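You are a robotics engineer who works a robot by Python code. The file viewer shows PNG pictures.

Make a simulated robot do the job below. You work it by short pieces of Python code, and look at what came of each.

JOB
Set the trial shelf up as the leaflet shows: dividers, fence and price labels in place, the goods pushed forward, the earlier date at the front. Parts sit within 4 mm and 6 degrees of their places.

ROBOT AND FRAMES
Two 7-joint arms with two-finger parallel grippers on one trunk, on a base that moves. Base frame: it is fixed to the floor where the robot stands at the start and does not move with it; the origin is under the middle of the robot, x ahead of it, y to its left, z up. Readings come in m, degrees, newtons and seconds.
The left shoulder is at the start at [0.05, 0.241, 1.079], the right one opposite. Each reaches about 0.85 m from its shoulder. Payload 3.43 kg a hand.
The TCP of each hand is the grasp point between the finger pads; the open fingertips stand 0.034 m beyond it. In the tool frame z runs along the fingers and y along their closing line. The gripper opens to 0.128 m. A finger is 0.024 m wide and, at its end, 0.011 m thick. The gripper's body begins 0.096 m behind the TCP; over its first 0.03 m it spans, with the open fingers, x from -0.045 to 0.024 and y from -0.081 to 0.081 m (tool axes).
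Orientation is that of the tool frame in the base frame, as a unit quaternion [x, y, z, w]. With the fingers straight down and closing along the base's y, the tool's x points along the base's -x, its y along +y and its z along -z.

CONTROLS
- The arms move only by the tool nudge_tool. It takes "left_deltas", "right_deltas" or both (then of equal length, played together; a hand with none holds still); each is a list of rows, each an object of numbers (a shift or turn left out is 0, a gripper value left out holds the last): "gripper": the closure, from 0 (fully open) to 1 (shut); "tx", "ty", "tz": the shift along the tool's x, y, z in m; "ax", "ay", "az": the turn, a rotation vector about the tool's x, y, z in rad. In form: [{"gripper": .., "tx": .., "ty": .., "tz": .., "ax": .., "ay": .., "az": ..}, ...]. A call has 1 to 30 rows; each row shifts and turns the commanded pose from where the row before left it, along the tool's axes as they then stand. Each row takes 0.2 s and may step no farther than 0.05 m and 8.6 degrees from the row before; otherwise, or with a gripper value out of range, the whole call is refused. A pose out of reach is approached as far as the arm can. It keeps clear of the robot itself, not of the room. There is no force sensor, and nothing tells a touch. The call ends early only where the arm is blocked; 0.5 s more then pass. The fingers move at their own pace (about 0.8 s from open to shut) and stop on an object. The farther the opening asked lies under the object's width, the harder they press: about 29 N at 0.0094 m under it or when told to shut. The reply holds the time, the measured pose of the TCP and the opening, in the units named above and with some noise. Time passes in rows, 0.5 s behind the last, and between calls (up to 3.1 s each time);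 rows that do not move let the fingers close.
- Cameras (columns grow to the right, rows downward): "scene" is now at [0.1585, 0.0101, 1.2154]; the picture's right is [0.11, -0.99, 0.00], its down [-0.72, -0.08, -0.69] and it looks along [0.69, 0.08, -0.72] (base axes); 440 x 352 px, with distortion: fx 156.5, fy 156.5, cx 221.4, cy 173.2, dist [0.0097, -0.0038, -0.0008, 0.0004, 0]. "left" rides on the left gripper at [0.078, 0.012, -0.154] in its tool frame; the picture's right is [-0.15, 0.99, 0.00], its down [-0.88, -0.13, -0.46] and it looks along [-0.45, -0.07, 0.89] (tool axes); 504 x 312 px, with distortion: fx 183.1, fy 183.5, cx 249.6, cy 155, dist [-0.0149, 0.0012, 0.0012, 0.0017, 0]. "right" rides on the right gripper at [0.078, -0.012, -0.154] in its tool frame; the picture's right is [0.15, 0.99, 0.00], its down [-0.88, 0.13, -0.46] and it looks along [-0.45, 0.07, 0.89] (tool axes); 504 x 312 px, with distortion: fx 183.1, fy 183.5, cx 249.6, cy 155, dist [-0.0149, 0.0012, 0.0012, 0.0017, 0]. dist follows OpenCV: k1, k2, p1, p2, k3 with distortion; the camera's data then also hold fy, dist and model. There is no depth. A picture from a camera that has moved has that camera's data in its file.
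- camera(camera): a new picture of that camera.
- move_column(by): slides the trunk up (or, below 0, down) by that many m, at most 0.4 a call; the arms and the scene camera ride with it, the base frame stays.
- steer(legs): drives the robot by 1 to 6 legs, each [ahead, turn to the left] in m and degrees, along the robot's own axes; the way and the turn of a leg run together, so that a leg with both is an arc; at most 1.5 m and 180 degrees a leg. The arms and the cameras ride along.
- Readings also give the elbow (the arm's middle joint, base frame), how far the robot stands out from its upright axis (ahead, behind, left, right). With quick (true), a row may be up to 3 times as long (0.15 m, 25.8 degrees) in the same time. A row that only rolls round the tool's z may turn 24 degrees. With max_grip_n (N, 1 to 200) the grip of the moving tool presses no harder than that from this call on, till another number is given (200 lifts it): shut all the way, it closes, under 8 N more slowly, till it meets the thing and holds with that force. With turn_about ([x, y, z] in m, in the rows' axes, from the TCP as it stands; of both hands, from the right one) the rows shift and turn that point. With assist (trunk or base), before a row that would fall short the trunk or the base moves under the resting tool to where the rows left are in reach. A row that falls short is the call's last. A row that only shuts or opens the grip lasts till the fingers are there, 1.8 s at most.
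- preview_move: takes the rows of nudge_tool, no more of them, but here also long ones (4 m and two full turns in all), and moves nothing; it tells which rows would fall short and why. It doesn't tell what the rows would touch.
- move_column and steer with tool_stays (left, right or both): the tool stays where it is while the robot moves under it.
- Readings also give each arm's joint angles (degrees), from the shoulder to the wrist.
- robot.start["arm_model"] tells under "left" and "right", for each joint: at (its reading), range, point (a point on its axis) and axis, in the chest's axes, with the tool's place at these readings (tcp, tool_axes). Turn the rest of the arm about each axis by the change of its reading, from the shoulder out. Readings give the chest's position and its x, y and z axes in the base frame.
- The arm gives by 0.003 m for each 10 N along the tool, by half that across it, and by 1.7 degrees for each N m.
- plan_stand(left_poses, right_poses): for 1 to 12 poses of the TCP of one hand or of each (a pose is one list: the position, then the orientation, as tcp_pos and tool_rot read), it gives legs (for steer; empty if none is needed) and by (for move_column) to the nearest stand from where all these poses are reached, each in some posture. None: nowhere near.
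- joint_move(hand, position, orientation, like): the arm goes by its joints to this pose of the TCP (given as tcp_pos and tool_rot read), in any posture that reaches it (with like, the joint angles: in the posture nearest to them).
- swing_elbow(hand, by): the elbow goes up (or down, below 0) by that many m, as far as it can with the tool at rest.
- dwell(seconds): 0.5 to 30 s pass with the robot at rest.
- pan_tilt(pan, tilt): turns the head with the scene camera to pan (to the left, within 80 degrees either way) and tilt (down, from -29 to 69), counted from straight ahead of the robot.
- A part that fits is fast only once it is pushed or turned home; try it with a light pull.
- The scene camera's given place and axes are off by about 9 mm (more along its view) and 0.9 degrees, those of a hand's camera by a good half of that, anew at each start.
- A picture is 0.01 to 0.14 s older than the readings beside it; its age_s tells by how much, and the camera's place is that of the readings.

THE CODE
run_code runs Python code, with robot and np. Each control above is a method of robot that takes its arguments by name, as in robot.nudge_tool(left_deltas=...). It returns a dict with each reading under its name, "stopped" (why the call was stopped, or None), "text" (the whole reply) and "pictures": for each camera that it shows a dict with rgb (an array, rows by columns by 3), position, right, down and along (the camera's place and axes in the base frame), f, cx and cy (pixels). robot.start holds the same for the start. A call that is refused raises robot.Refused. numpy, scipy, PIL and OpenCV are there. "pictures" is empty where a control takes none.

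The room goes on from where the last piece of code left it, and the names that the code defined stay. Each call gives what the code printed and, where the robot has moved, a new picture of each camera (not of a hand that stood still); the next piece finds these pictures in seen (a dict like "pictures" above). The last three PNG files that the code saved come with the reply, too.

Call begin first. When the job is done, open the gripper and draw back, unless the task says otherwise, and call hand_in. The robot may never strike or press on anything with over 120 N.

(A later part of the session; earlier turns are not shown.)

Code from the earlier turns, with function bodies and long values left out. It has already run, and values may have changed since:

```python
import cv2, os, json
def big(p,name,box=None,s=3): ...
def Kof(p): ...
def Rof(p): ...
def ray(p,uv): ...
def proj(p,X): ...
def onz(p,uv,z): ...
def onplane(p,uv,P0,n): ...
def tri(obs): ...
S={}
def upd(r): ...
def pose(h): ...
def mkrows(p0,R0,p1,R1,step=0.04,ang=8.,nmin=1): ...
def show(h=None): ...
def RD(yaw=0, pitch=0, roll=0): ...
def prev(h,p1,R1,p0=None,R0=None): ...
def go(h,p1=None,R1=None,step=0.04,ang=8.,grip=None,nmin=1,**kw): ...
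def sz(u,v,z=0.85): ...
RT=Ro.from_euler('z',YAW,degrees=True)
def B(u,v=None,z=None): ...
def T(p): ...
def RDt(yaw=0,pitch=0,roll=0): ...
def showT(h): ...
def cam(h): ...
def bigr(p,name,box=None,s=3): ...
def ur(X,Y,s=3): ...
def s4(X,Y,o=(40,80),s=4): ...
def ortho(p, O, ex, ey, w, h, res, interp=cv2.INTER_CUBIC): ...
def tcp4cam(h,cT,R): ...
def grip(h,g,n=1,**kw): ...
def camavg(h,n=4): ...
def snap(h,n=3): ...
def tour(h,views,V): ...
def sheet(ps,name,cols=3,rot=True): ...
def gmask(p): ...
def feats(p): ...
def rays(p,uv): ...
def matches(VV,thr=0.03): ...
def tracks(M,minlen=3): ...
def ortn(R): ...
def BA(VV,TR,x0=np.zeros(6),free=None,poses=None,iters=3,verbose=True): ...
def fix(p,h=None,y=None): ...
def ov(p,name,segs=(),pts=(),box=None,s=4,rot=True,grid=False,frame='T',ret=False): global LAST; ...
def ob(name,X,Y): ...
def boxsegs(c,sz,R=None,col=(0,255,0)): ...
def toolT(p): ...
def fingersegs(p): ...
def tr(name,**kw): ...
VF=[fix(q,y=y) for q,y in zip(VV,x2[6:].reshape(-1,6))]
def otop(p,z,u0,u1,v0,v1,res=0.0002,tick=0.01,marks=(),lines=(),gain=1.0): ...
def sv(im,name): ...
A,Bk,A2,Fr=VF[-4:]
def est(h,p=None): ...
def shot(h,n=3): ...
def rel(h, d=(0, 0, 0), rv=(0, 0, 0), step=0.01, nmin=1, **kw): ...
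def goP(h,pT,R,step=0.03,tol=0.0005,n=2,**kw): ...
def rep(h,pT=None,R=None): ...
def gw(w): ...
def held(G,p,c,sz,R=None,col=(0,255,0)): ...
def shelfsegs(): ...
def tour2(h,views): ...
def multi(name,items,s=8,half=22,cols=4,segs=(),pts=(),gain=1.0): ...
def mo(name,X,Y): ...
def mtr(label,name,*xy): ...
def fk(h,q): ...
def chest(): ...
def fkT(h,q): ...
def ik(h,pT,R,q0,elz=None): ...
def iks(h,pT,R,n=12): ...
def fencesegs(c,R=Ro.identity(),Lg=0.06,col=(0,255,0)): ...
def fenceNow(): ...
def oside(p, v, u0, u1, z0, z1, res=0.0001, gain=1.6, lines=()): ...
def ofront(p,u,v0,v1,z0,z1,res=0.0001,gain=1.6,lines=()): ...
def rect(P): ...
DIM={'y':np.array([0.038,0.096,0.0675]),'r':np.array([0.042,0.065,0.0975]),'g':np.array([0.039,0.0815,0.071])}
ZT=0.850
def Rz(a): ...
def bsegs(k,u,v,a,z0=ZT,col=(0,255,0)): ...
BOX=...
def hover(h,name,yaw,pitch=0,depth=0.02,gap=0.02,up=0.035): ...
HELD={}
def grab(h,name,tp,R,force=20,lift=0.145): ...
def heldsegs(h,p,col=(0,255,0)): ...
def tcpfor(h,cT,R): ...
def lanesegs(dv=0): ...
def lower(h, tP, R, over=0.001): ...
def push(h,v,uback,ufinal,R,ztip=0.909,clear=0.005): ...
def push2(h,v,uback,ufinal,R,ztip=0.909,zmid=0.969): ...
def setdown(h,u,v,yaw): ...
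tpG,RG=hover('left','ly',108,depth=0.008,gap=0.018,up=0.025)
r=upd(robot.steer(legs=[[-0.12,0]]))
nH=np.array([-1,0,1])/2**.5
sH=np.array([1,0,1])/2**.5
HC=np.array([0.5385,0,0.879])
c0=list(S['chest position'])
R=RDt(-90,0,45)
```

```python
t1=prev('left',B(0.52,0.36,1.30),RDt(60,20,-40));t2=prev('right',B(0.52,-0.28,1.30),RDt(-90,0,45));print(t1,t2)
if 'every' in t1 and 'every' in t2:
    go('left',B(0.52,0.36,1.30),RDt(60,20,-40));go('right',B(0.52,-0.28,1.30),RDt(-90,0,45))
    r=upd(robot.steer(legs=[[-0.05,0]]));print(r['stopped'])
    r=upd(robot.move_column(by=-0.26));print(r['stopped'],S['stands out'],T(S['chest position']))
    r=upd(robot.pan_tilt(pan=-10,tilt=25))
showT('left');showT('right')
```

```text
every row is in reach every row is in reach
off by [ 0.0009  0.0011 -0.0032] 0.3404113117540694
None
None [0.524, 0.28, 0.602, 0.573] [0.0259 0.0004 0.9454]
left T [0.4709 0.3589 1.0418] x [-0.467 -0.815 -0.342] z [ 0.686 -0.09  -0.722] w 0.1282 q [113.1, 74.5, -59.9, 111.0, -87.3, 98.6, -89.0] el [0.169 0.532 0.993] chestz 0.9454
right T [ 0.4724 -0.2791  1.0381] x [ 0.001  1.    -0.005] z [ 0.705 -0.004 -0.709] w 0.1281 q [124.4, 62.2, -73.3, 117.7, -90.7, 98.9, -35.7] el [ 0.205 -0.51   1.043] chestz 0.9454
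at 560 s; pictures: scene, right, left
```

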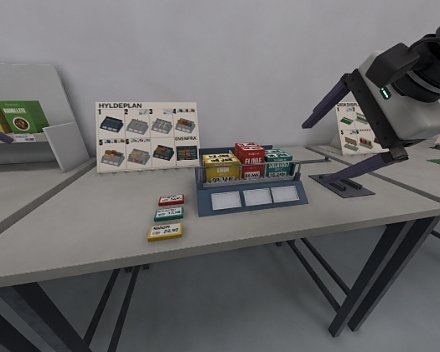

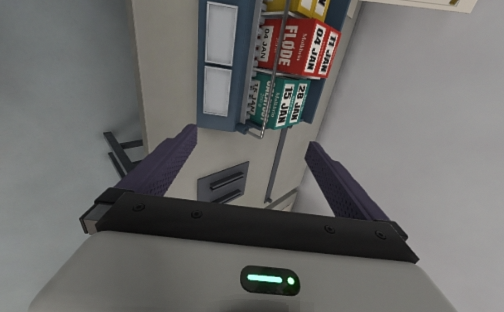

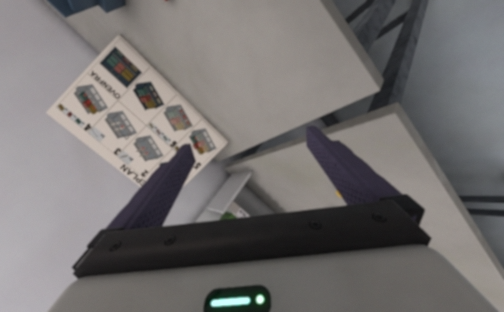

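```python
RH=RDt(-90+0.15,0,45)
grip('right',0.9)
def hv(v,d,y=-89.85,pi=0,ro=45):
    R=RDt(y,pi,ro);tp=HC+[0,v,0]+nH*d-0.034*T(R.apply([0,0,1]));return (*tp,y,pi,ro)
HV=tour2('right',[hv(-0.31,0.06),hv(-0.31,0.022),hv(-0.24,0.022),hv(-0.16,0.022),hv(-0.09,0.022),hv(-0.20,0.03,ro=20),hv(-0.29,0.03,ro=20)])
sheet(HV[1:],'a.png');showT('right')
```

```text
right T [ 0.5035 -0.2886  0.9313] x [ 0.005  1.    -0.007] z [ 0.342 -0.009 -0.94 ] w 0.0124 q [111.1, 56.3, -77.5, 104.0, -86.3, 103.1, -42.2] el [ 0.248 -0.488  1.018] chestz 0.9471
at 571 s; pictures: scene, right, a.png
```

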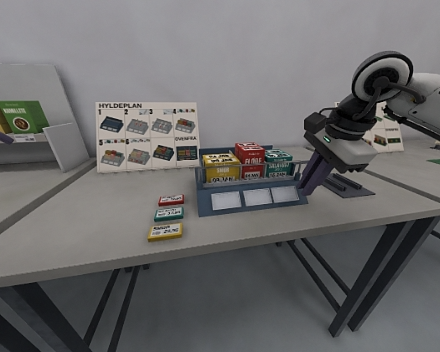

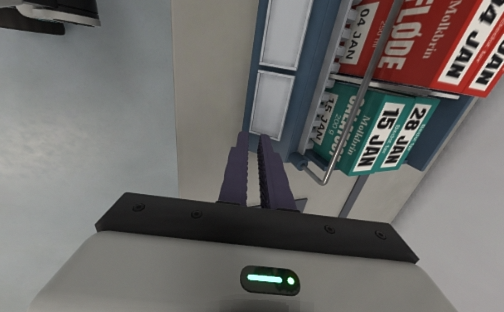

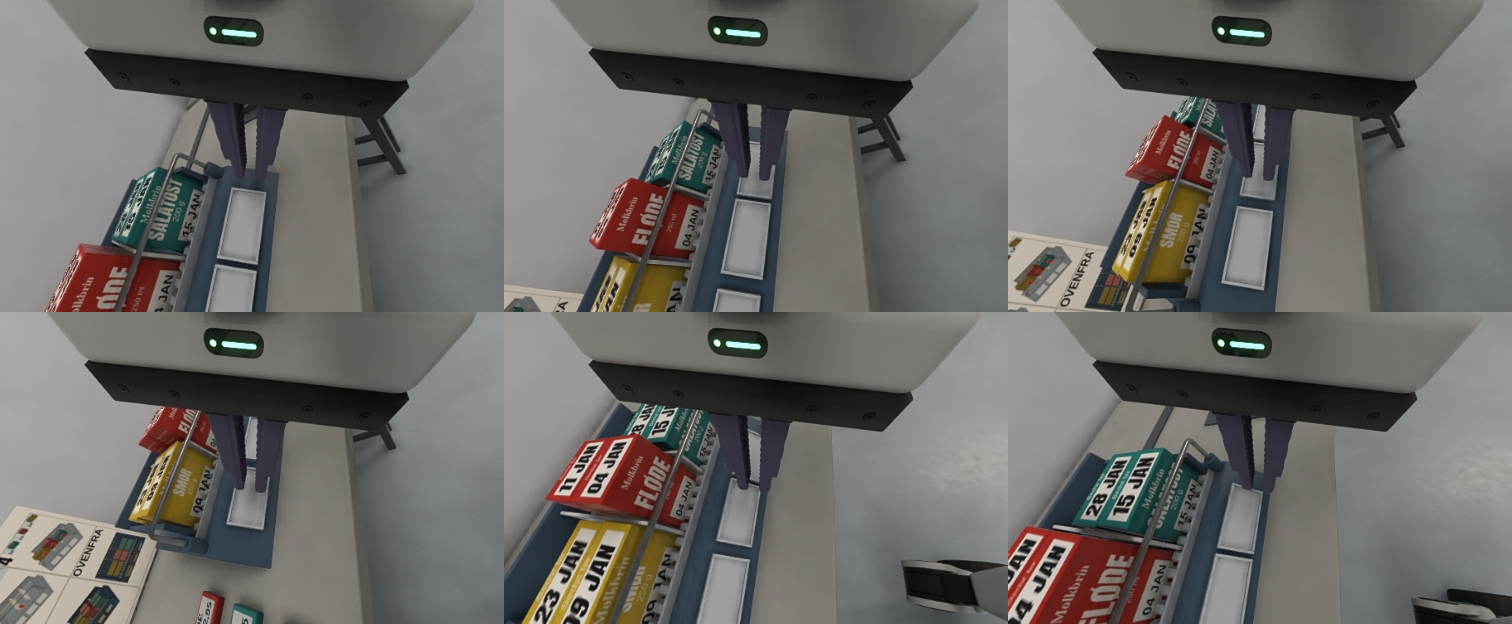

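```python
def oslope(p,v0,v1,n=0.0,hs=0.03,res=0.0002,gain=1.2,rects=()):
    im=ortho(p,HC+[0,v1,0]+sH*hs+nH*n,[0,-1,0],-sH,v1-v0,2*hs,res);im=np.clip(im*float(gain),0,255).astype('u1');h,w=im.shape[:2]
    X=lambda v:(v1-v)/res-0.5;Y=lambda s:(hs-s)/res-0.5
    for k in range(int(np.ceil(v0*100-1e-6)),int(np.floor(v1*100+1e-6))+1):
        x=int(round(X(k/100)));cv2.line(im,(x,0),(x,8),(255,255,0),1);cv2.line(im,(x,h-8),(x,h),(255,255,0),1)
        if k%2==0:cv2.putText(im,'%d'%(k*10),(x-16,22),0,0.42,(255,255,0),1,cv2.LINE_AA)
    for k in range(-2,3):
        y=int(round(Y(k/100)));cv2.line(im,(0,y),(8,y),(255,255,0),1);cv2.putText(im,'%d'%(k*10),(10,y+4),0,0.42,(255,255,0),1,cv2.LINE_AA)
    for (vc,sc_,lv,ls,col) in rects:
        cv2.rectangle(im,(int(X(vc+lv/2)*16),int(Y(sc_+ls/2)*16)),(int(X(vc-lv/2)*16),int(Y(sc_-ls/2)*16)),col,1,cv2.LINE_AA,4)
    return im
HVs={'g':-0.2529,'r':-0.1697,'y':-0.0797}
rc=[(v,0,0.0775,0.0415,(255,0,0)) for v in HVs.values()]
sv(np.vstack([oslope(q,-0.32,-0.01,rects=rc,hs=0.027) for q in (HV[1],HV[2],HV[3],HV[4])]),'a.png')
sv(np.vstack([oslope(q,-0.32,-0.01,rects=rc,hs=0.027) for q in (HV[5],HV[6],Fr,VF[14])]),'b.png')
```

```text
at 571 s; pictures: a.png, b.png
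```

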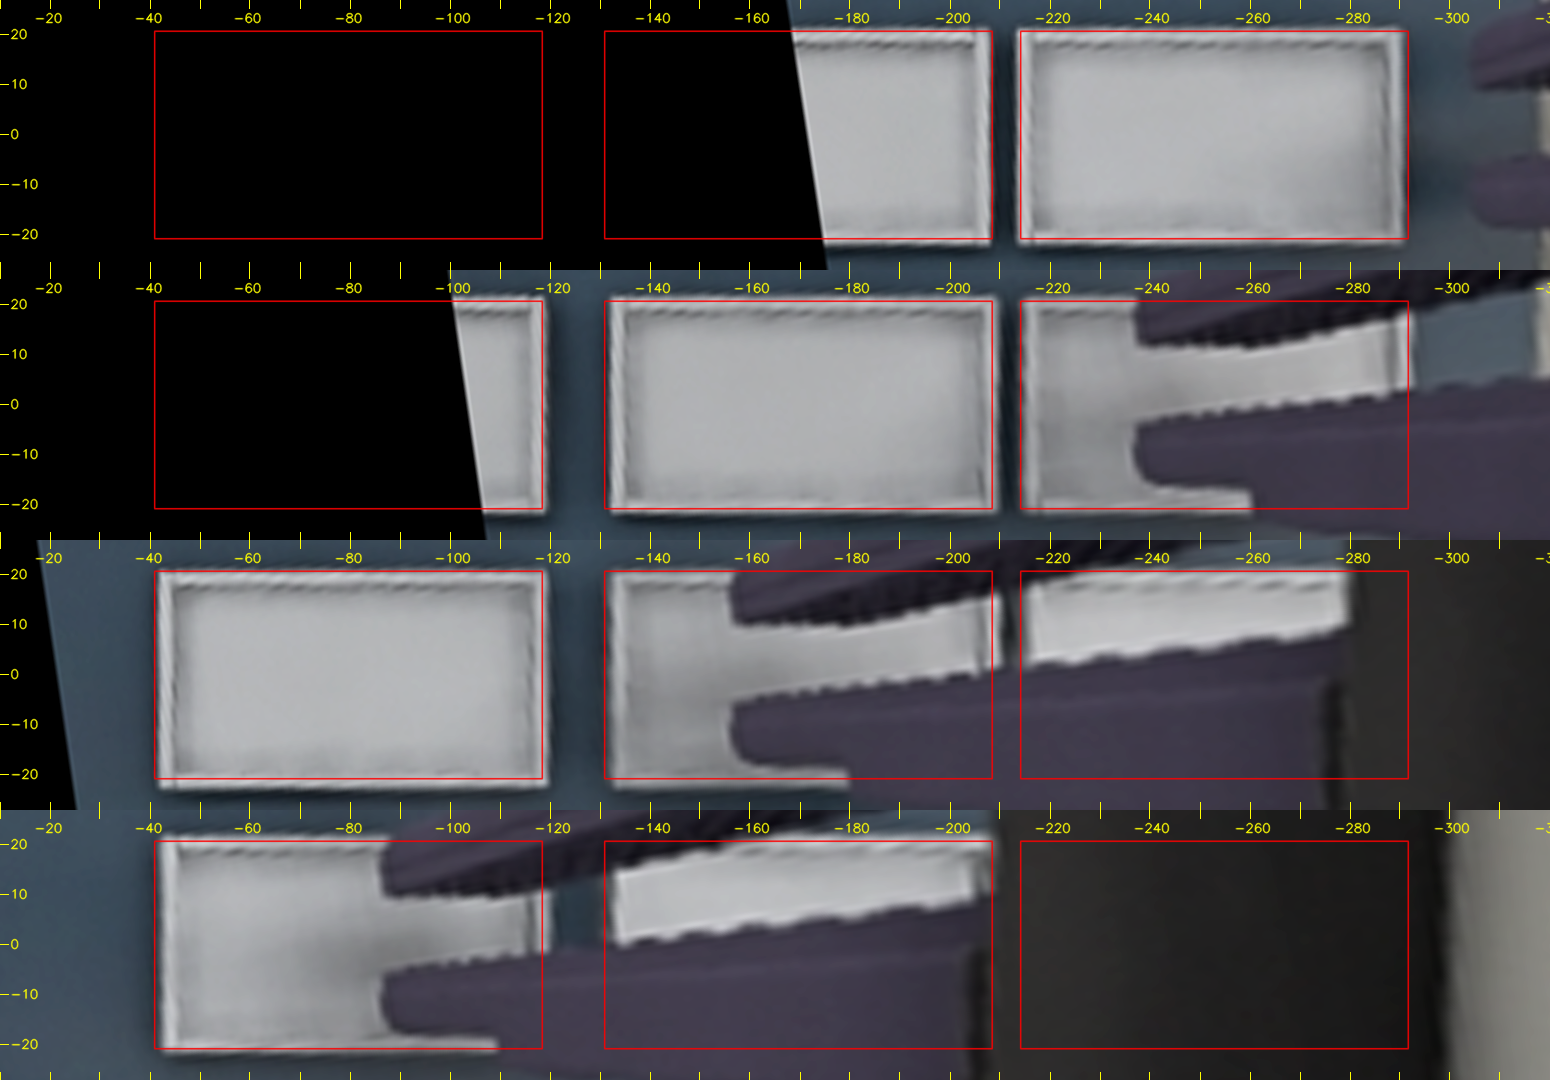

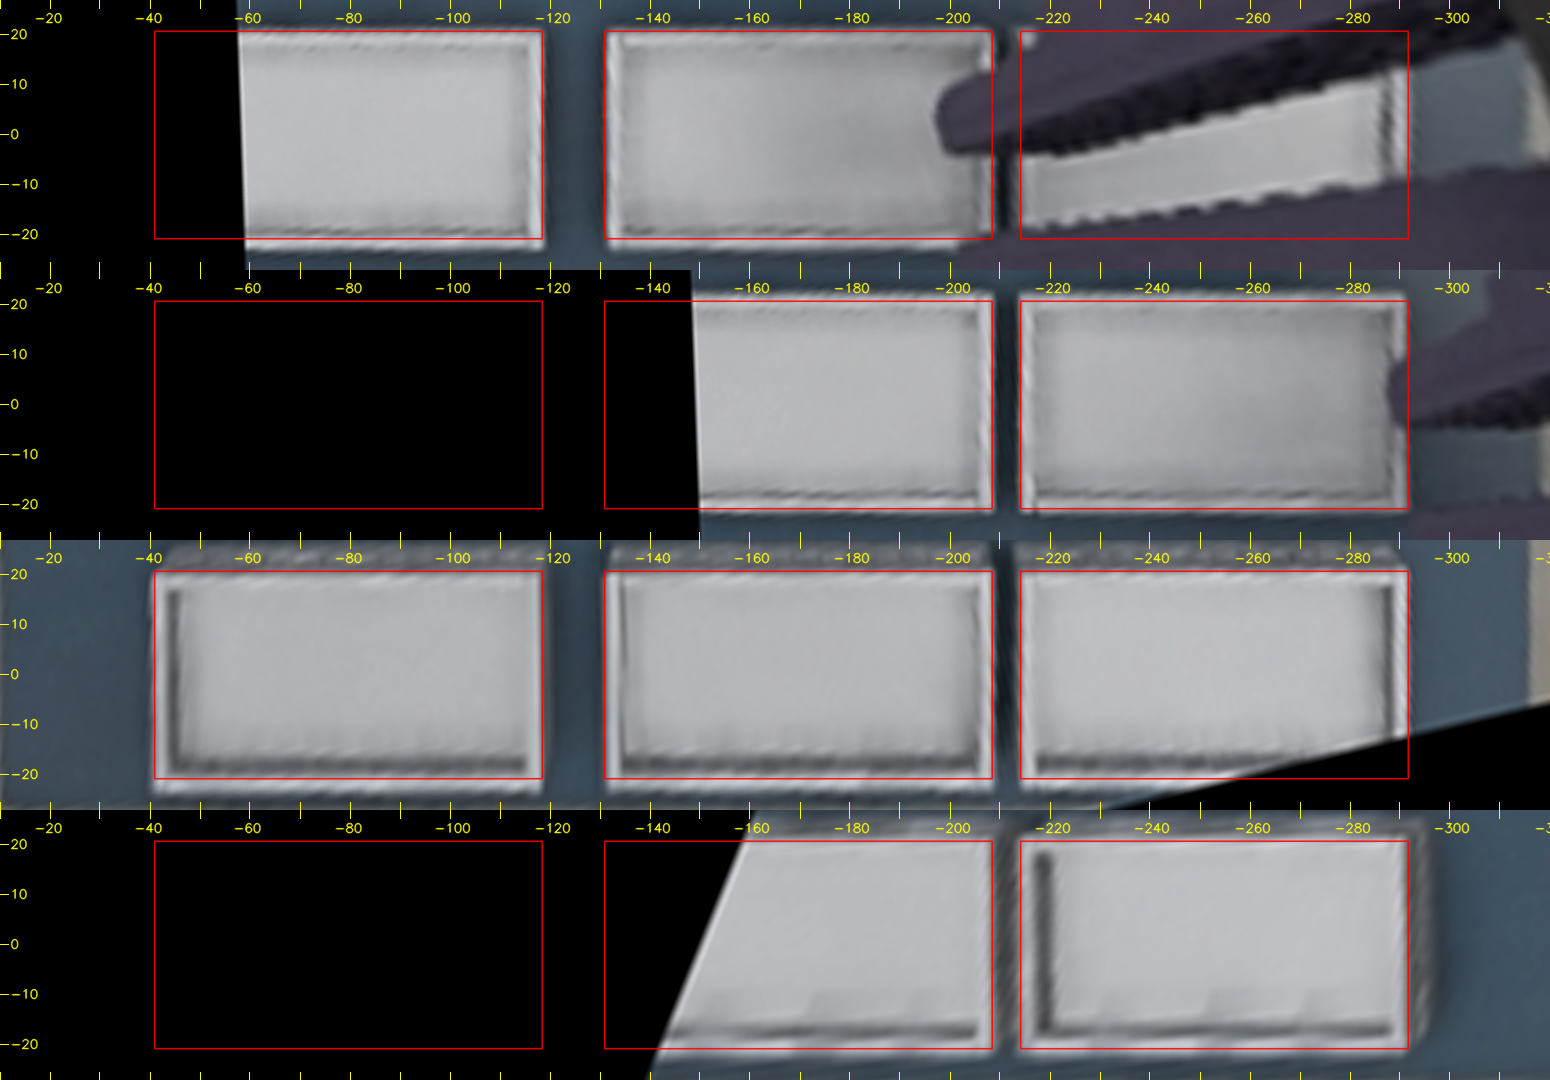

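```python
HVs={'g':-0.2528,'r':-0.1702,'y':-0.0802};HC=HC+sH*(-0.0005)
BOX.update({'lr':('l',0.600,0.071,0.),'lg':('l',0.5372,0.071,0.),'ly':('l',0.475,0.071,0.)})
DIM['l']=np.array([0.035,0.0685,0.012])
go('right',B(0.47,-0.27,0.97),RDt(-90,0,20))
def hoverL(name,depth=0.007):
    k,u,v,a=BOX[name];R=RDt(-90+a);tp=np.array([u,v,ZT+0.012-depth+0.034])
    t=prev('right',B(min(u,0.50),v,0.97),R);print(t)
    go('right',B(min(u,0.50),v,0.97),R,grip=gw(0.05))
    go('right',B(u,v,0.95),R)
    goP('right',tp+[0,0,0.02],R,step=0.02)
    p=shot('right');ov(p,'a.png',bsegs(k,u,v,a)+fingersegs(p),box=(200,80,310,190),s=8)
    return tp,R,p
tpG,RG,p=hoverL('lg')
sv(otop(p,0.862,0.45,0.63,0.02,0.12,gain=1.2),'b.png')
```

```text
every row is in reach
off by [0.0004 0.0045 0.0004] 0.29929845816939493
off by [-0.0321 -0.0037  0.0181] 0.29929845816939493
right at [0.537  0.0718 0.9094] w 0.0503 err mm [-0.2  0.8  0.4] rot err [-0.01  0.14  0.25] q [114.3, -14.8, -91.7, 35.4, -69.4, 104.4, -38.2]
at 578 s; pictures: scene, right, a.png, b.png
```

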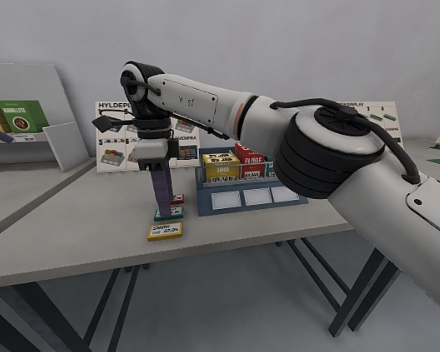

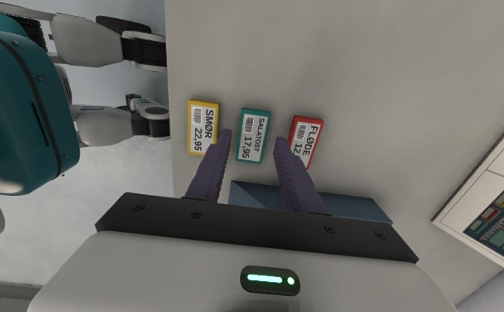

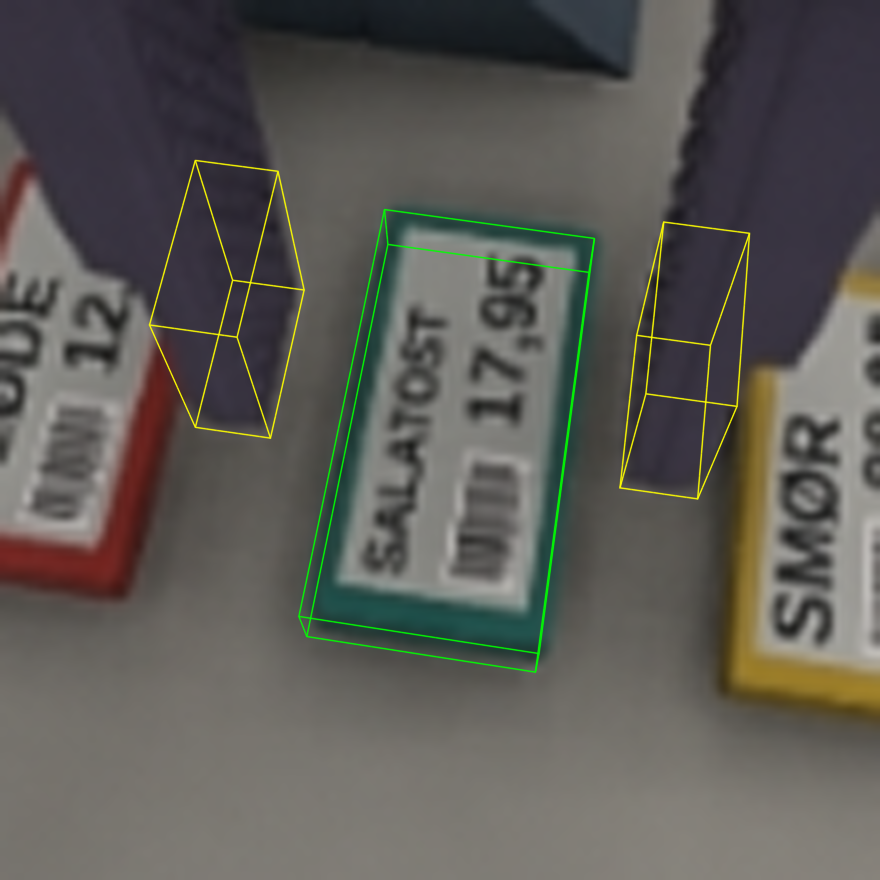

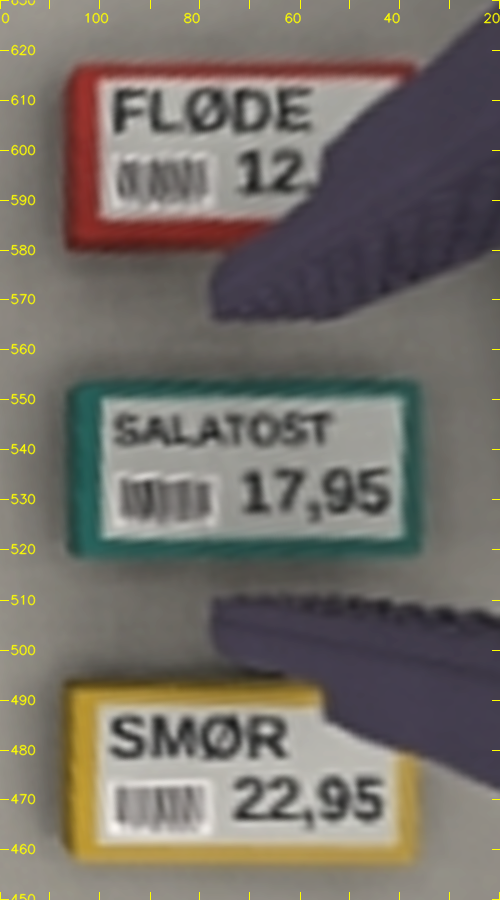

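```python
BOX['lg']=('l',0.5362,0.0694,0.);BOX['ly']=('l',0.4755,0.070,0.);BOX['lr']=('l',0.6002,0.0697,0.)
tpG=np.array([0.5362,0.0694,0.889])
grab('right','lg',tpG,RG,force=15,lift=0.03)
p=shot('right')
def inhand(p,h='right',name='a.png'):
    H=HELD[h];tp,Rt=p['tcp'];Rl=(RT.inv()*Rt*H['R']).as_matrix();c=T(tp+Rt.apply(H['c']))+Rl[:,2]*0.006
    im=ortho(p,c+Rl[:,0]*0.03+Rl[:,1]*0.045,-Rl[:,1],-Rl[:,0],0.09,0.06,0.0001);im=np.clip(im*1.3,0,255).astype('u1')
    cv2.rectangle(im,(450-342,300-175),(450+342,300+175),(255,255,0),1);cv2.rectangle(im,(450-303,300-141),(450+303,300+141),(255,0,0),1)
    sv(im,name)
inhand(p)
```

```text
right at [0.5363 0.07   0.8891] w 0.0503 err mm [0.1 0.6 0.1] rot err [-0.1   0.1   0.22] q [112.5, -12.4, -92.3, 41.1, -70.0, 101.8, -35.5]
width 0.0352
in hand [-0.0005  0.      0.0332]
width 0.0352
at 582 s; pictures: scene, right, a.png
```

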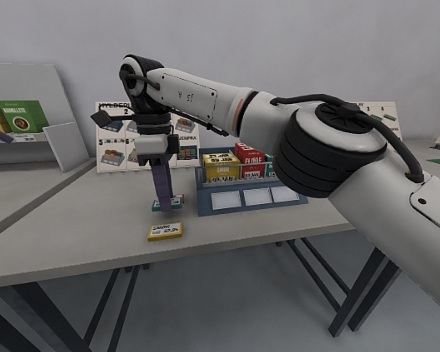

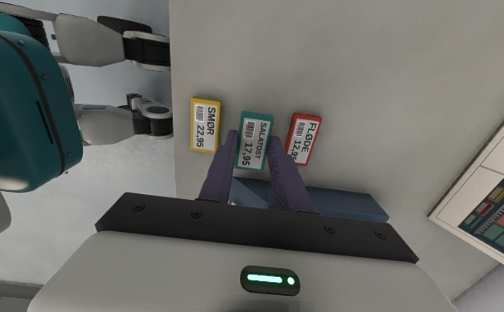

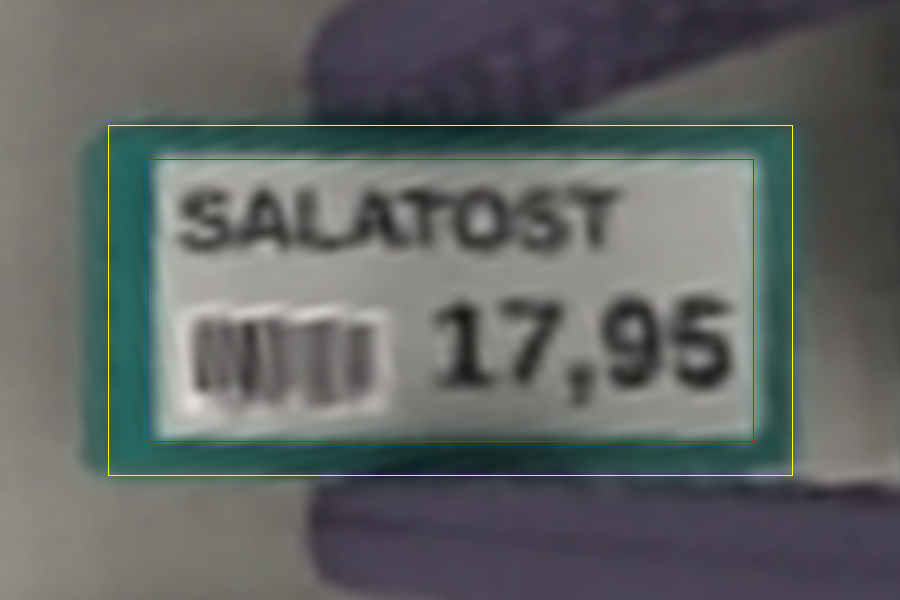

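```python
HELD['right']['c']=HELD['right']['c']+[-0.0007,0.0004,0]
def toholder(k):
    go('right',B(0.47,0.04,0.96),RDt(-90,0,10),step=0.03)
    t=tcpfor('right',HC+[0,HVs[k],0]+nH*0.009,RH)
    print(prev('right',B(t+nH*0.045),RH))
    go('right',B(t+nH*0.045),RH,step=0.03,ang=5)
    goP('right',t+nH*0.012,RH,step=0.012,n=1)
    goP('right',t,RH,step=0.004)
    return t
def labstate(p):
    H=HELD['right'];tp,Rt=p['tcp'];c=T(tp+Rt.apply(H['c']))-HC;return c[1],c@sH,c@nH
def holdercheck(k,name='a.png'):
    p=shot('right',4);v,s,n=labstate(p);print('label dv %.1f s %.1f n %.1f'%((v-HVs[k])*1000,s*1000,n*1000))
    rc=[(x,0,0.078,0.044,(255,0,0)) for x in HVs.values()]
    a=oslope(p,HVs[k]-0.055,HVs[k]+0.095,res=0.0001,rects=rc,hs=0.028)
    b=oslope(p,HVs[k]-0.055,HVs[k]+0.095,n=n+0.006,res=0.0001,rects=[(v,s,0.0606,0.0282,(255,0,0))],hs=0.022)
    sv(np.vstack([a,b]),name);return p
tH=toholder('g');p=holdercheck('g')
```

```text
every row is in reach
off by [-0.0029  0.0008 -0.005 ] 0.3274105944074543
off by [-0.0002  0.0012  0.0033] 0.26288709507548313
right at [ 0.501  -0.2535  0.9174] w 0.0352 err mm [ 1.4 -1.9  0.7] rot err [ 0.1  -0.2   0.11] q [124.4, 65.3, -96.7, 130.3, -104.0, 80.0, -24.0]
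right at [ 0.5079 -0.2514  0.9079] w 0.0352 err mm [-0.1  0.2 -0.3] rot err [-0.12  0.11  0.04] q [122.8, 64.5, -97.4, 129.6, -105.7, 79.0, -23.6]
label dv 0.1 s -0.4 n 8.8
at 589 s; pictures: scene, right, a.png
```

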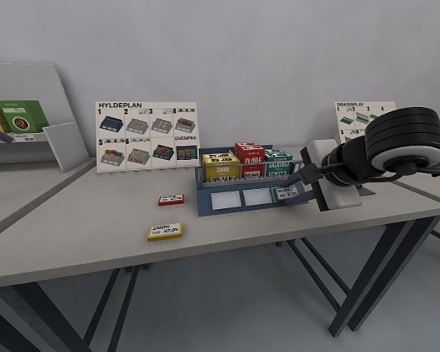

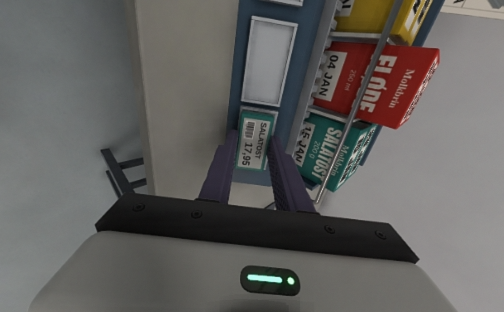

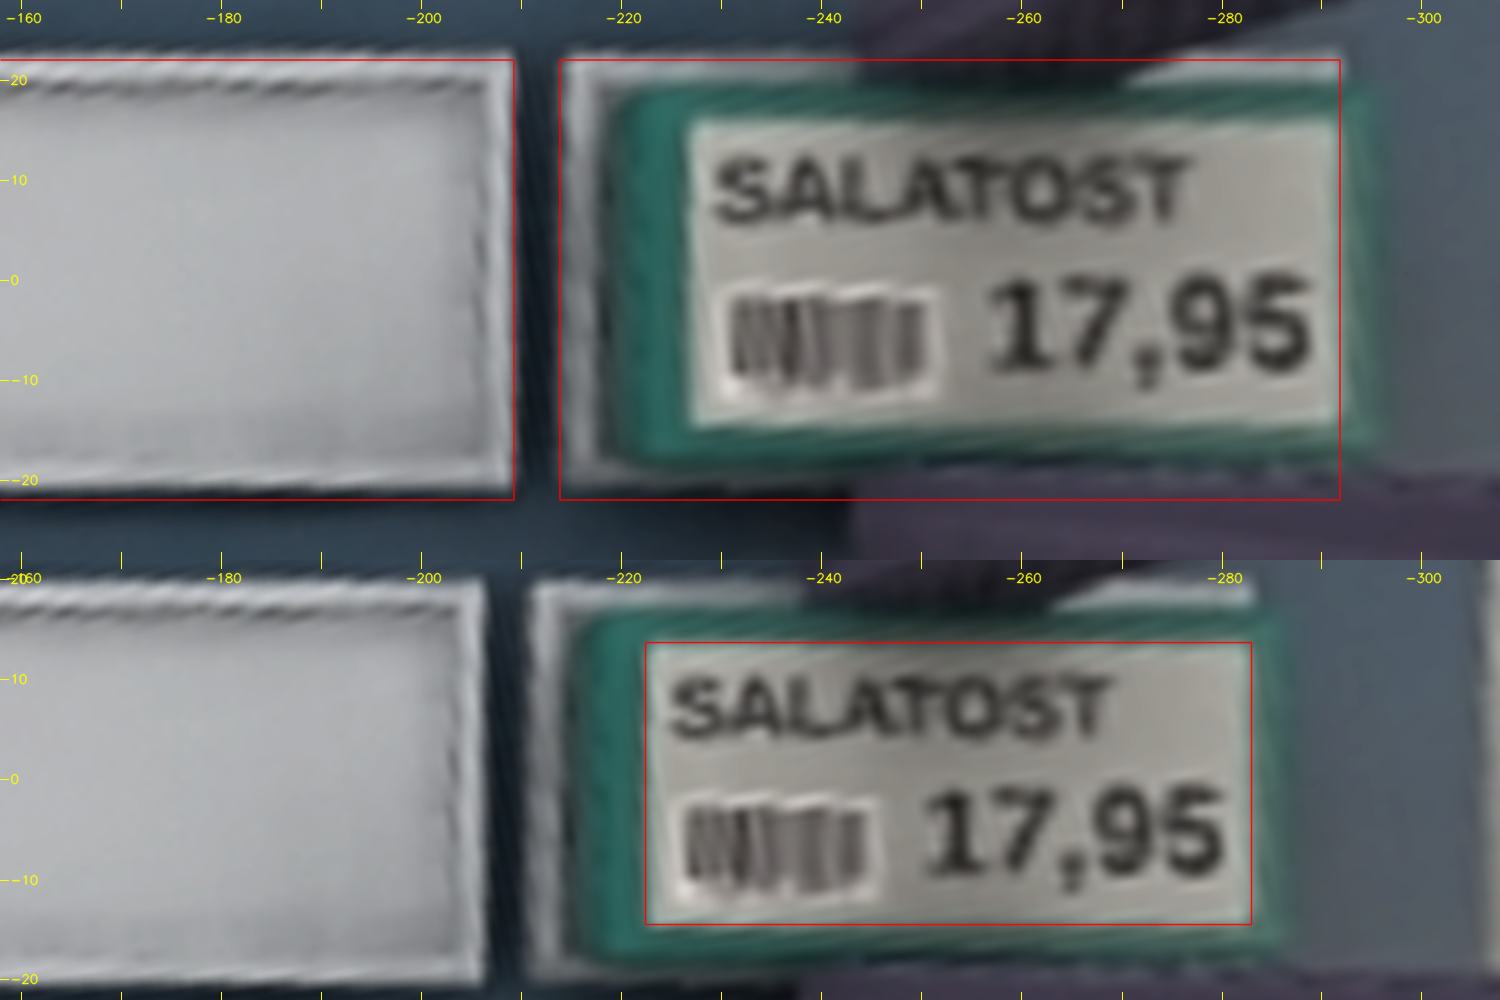

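```python
def insert(k,ds,dv_,steps=(0.003,0.003,0.002,0.002)):
    rel('right',sH*ds+[0,dv_,0])
    for d in steps:
        rel('right',-nH*d,step=0.001);v,s,n=labstate(shot('right',1));print('in by',d,'-> dv %.1f s %.1f n %.1f'%((v-HVs[k])*1000,s*1000,n*1000),S['right_grip_width'])
insert('g',0.0013,-0.0004)
p=holdercheck('g')
```

```text
in by 0.003 -> dv -0.2 s 0.6 n 6.2 0.0352
in by 0.003 -> dv -0.4 s 1.3 n 3.4 0.0352
in by 0.002 -> dv -0.4 s 1.3 n 3.4 0.0352
in by 0.002 -> dv -0.4 s 1.3 n 3.4 0.0352
label dv -0.4 s 1.3 n 3.4
at 593 s; pictures: scene, right, a.png
```

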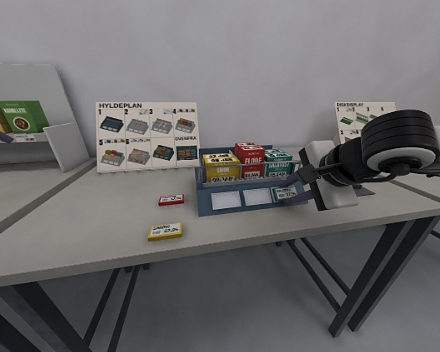

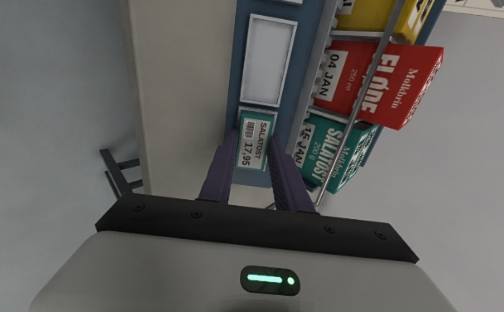

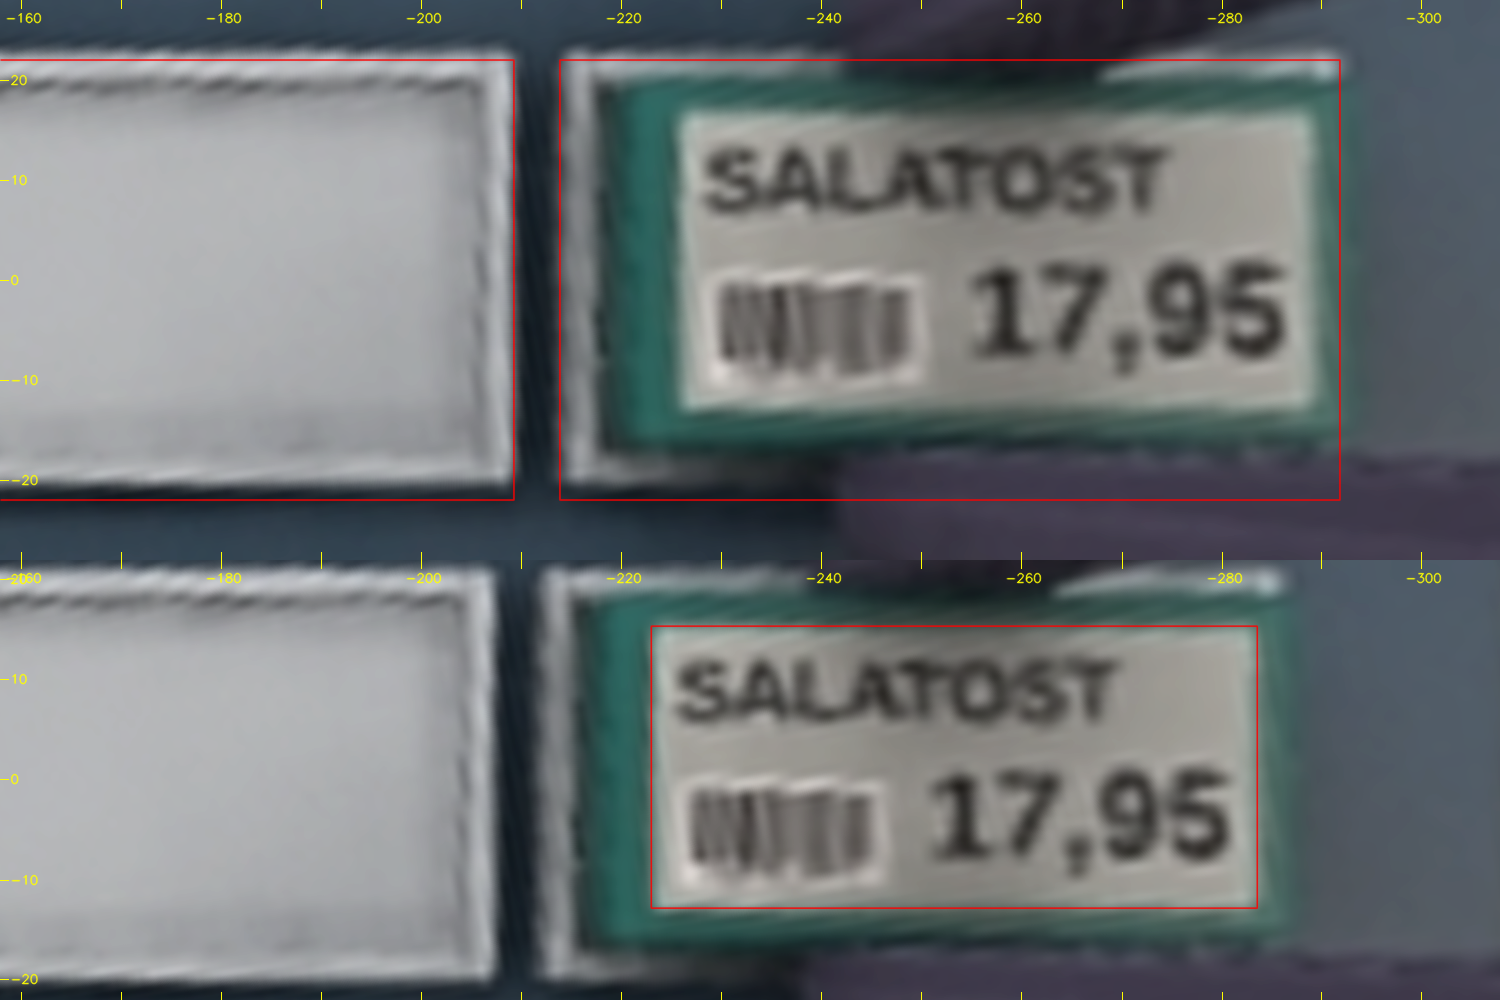

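```python
def nstate(k,txt):
    v,s,n=labstate(shot('right',1));print(txt,'dv %.1f s %.1f n %.1f'%((v-HVs[k])*1000,s*1000,n*1000))
rel('right',nH*0.004,step=0.001);nstate('g','out 4')
rel('right',nH*0.0015,step=0.0005);nstate('g','out 5.5')
rel('right',nH*0.001,step=0.0005);nstate('g','out 6.5')
p=holdercheck('g')
```

```text
out 4 dv -0.4 s 1.3 n 3.4
out 5.5 dv -0.4 s 1.3 n 3.4
out 6.5 dv -0.4 s 1.3 n 3.4
label dv -0.4 s 1.3 n 3.4
at 596 s; pictures: scene, a.png
```

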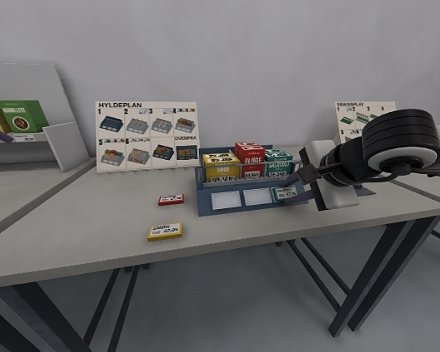

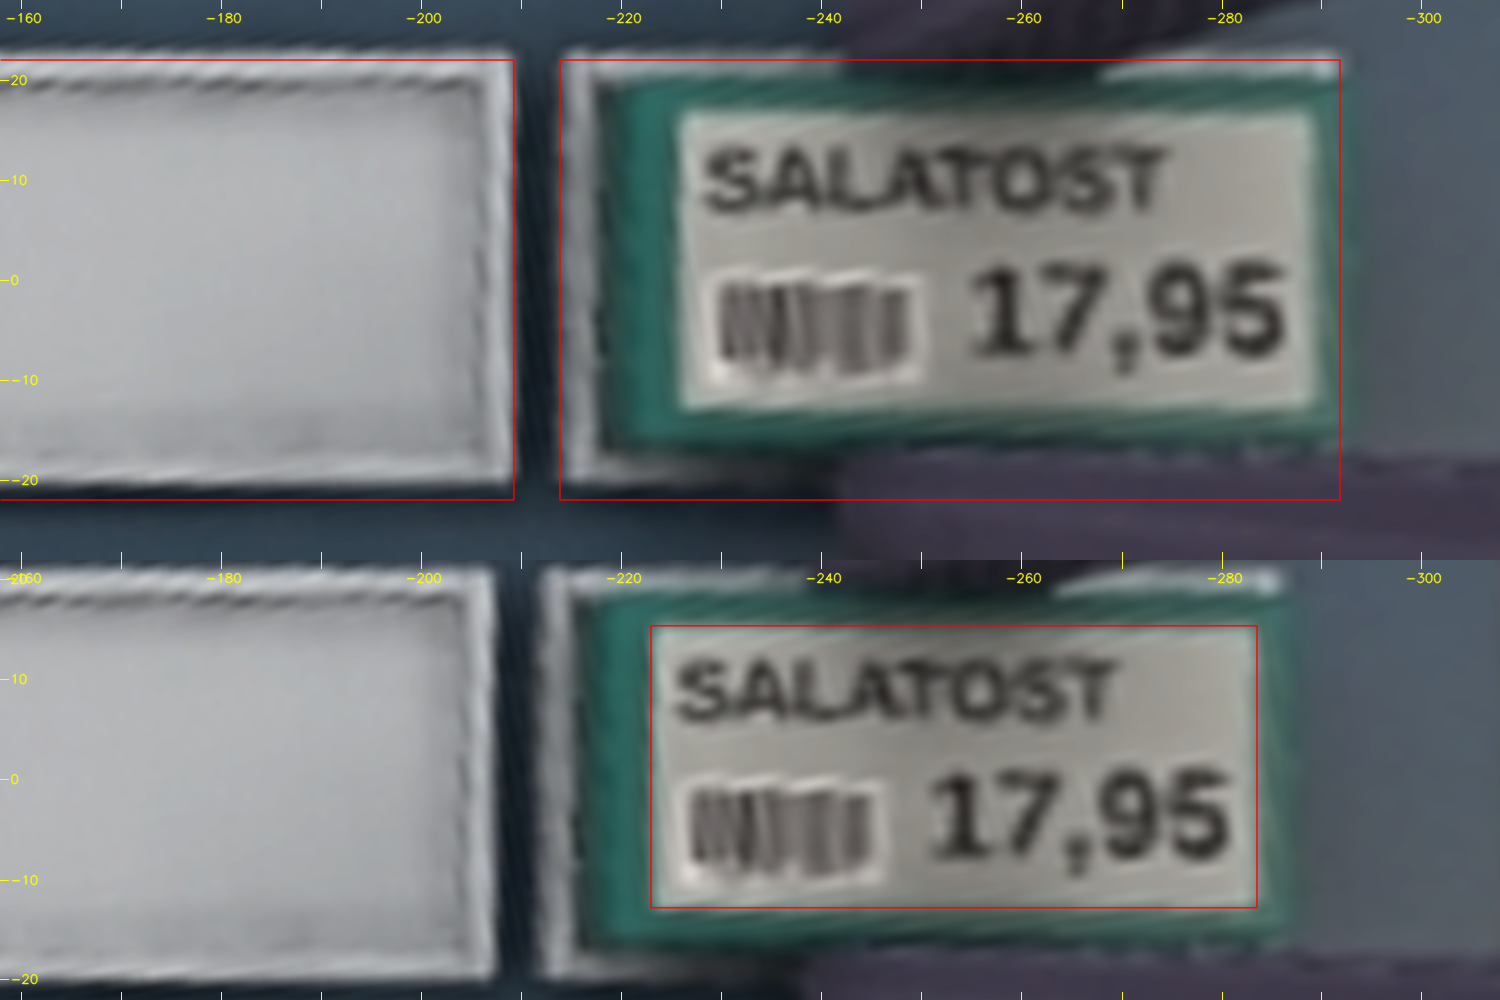

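```python
rel('right',-nH*0.0025,step=0.001)
grip('right',gw(0.046),2)
rel('right',nH*0.04,step=0.01)
p=shot('right')
rc=[(x,0.001,0.078,0.044,(255,0,0)) for x in HVs.values()]
sv(np.vstack([oslope(p,-0.31,-0.16,res=0.0001,rects=rc,hs=0.028),oslope(p,-0.31,-0.16,n=0.009,res=0.0001,rects=[(HVs['g'],0.001,0.0606,0.0282,(255,0,0))],hs=0.022)]),'c.png')
go('right',B(0.46,-0.20,0.96),RDt(-90,0,30))
tpG,RG,p=hoverL('ly')
sv(otop(p,0.862,0.45,0.50,0.02,0.12,res=0.0001,gain=1.2),'b.png')
```

```text
every row is in reach
off by [-0.      0.0007 -0.0031] 0.2292728592648578
right at [0.4752 0.0709 0.9073] w 0.0503 err mm [-0.3  0.9 -1.7] rot err [0.37 0.04 0.07] q [118.1, -4.8, -92.2, 61.9, -62.8, 98.7, -22.2]
at 604 s; pictures: scene, right, c.png, a.png, b.png
```

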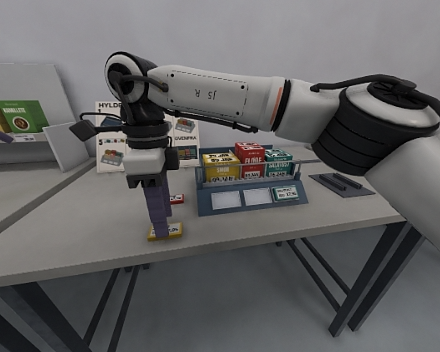

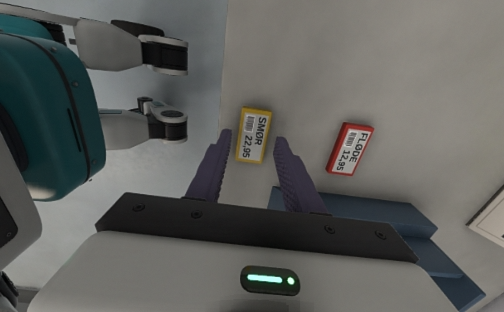

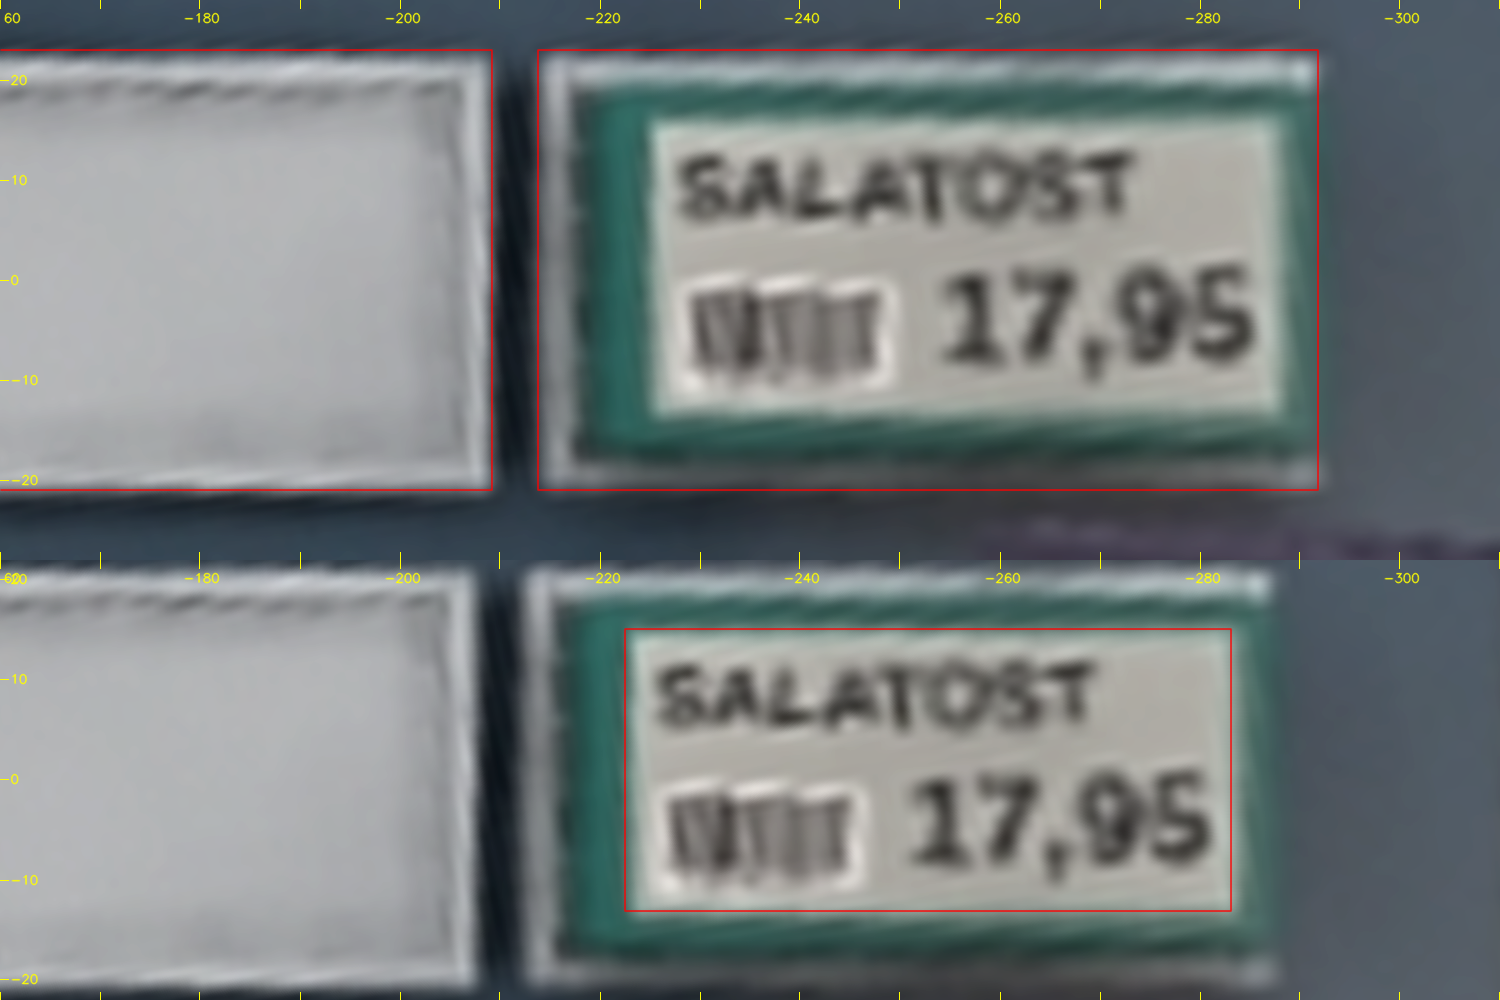

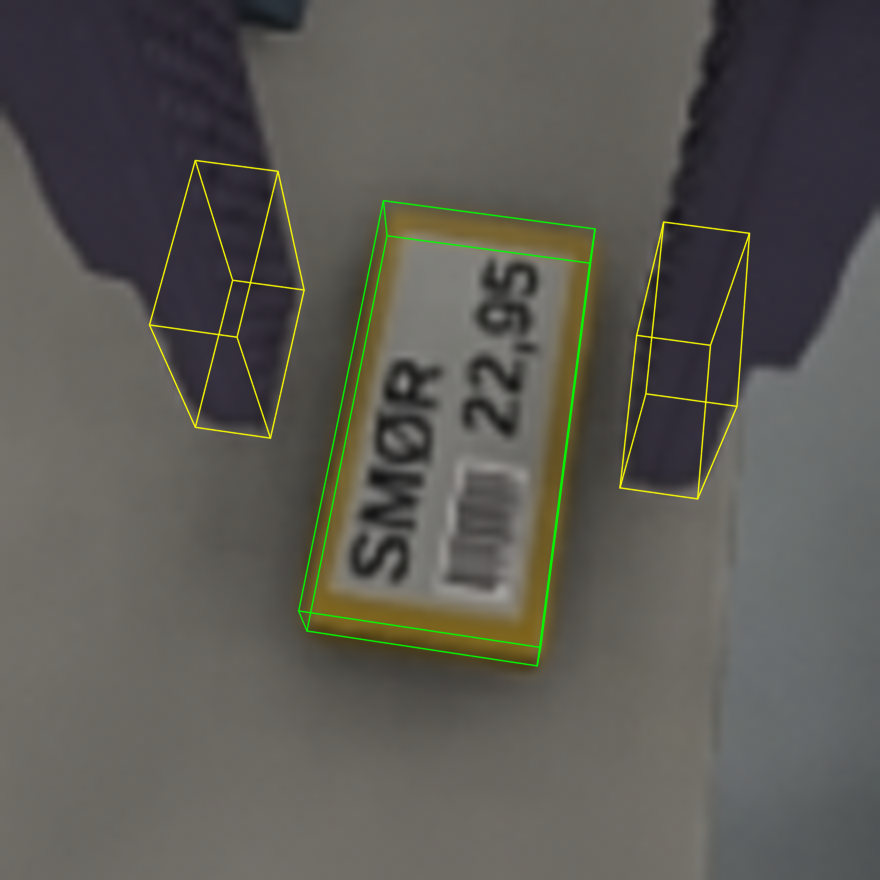

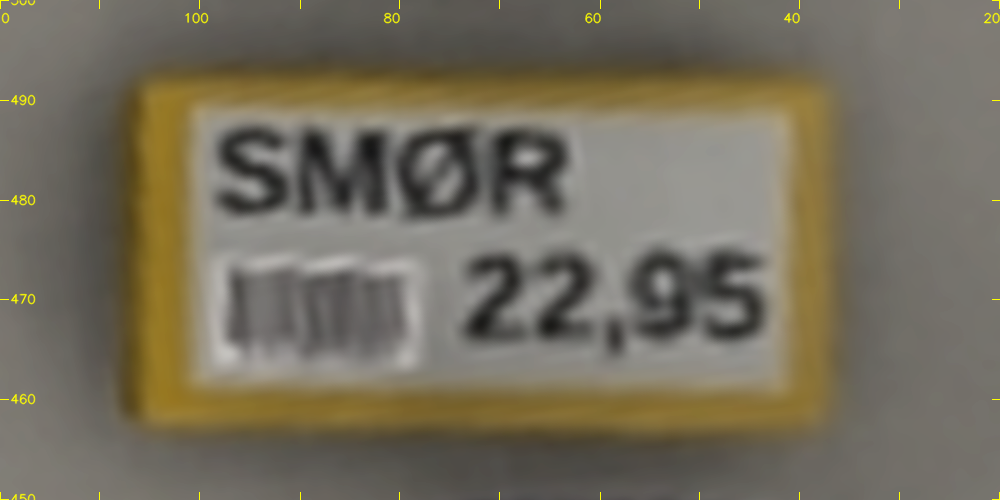

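```python
BOX['ly']=('l',0.475,0.0704,0.);tpG=np.array([0.475,0.0704,0.889])
grab('right','ly',tpG,RG,force=15,lift=0.03)
p=shot('right');inhand(p)
```

```text
right at [0.4757 0.0696 0.8901] w 0.0503 err mm [ 0.7 -0.8  1.1] rot err [-0.21 -0.23 -0.3 ] q [116.8, -4.3, -93.2, 64.1, -63.9, 97.0, -20.9]
width 0.0351
in hand [0.0015 0.     0.0336]
width 0.0351
at 610 s; pictures: scene, right, a.png
```

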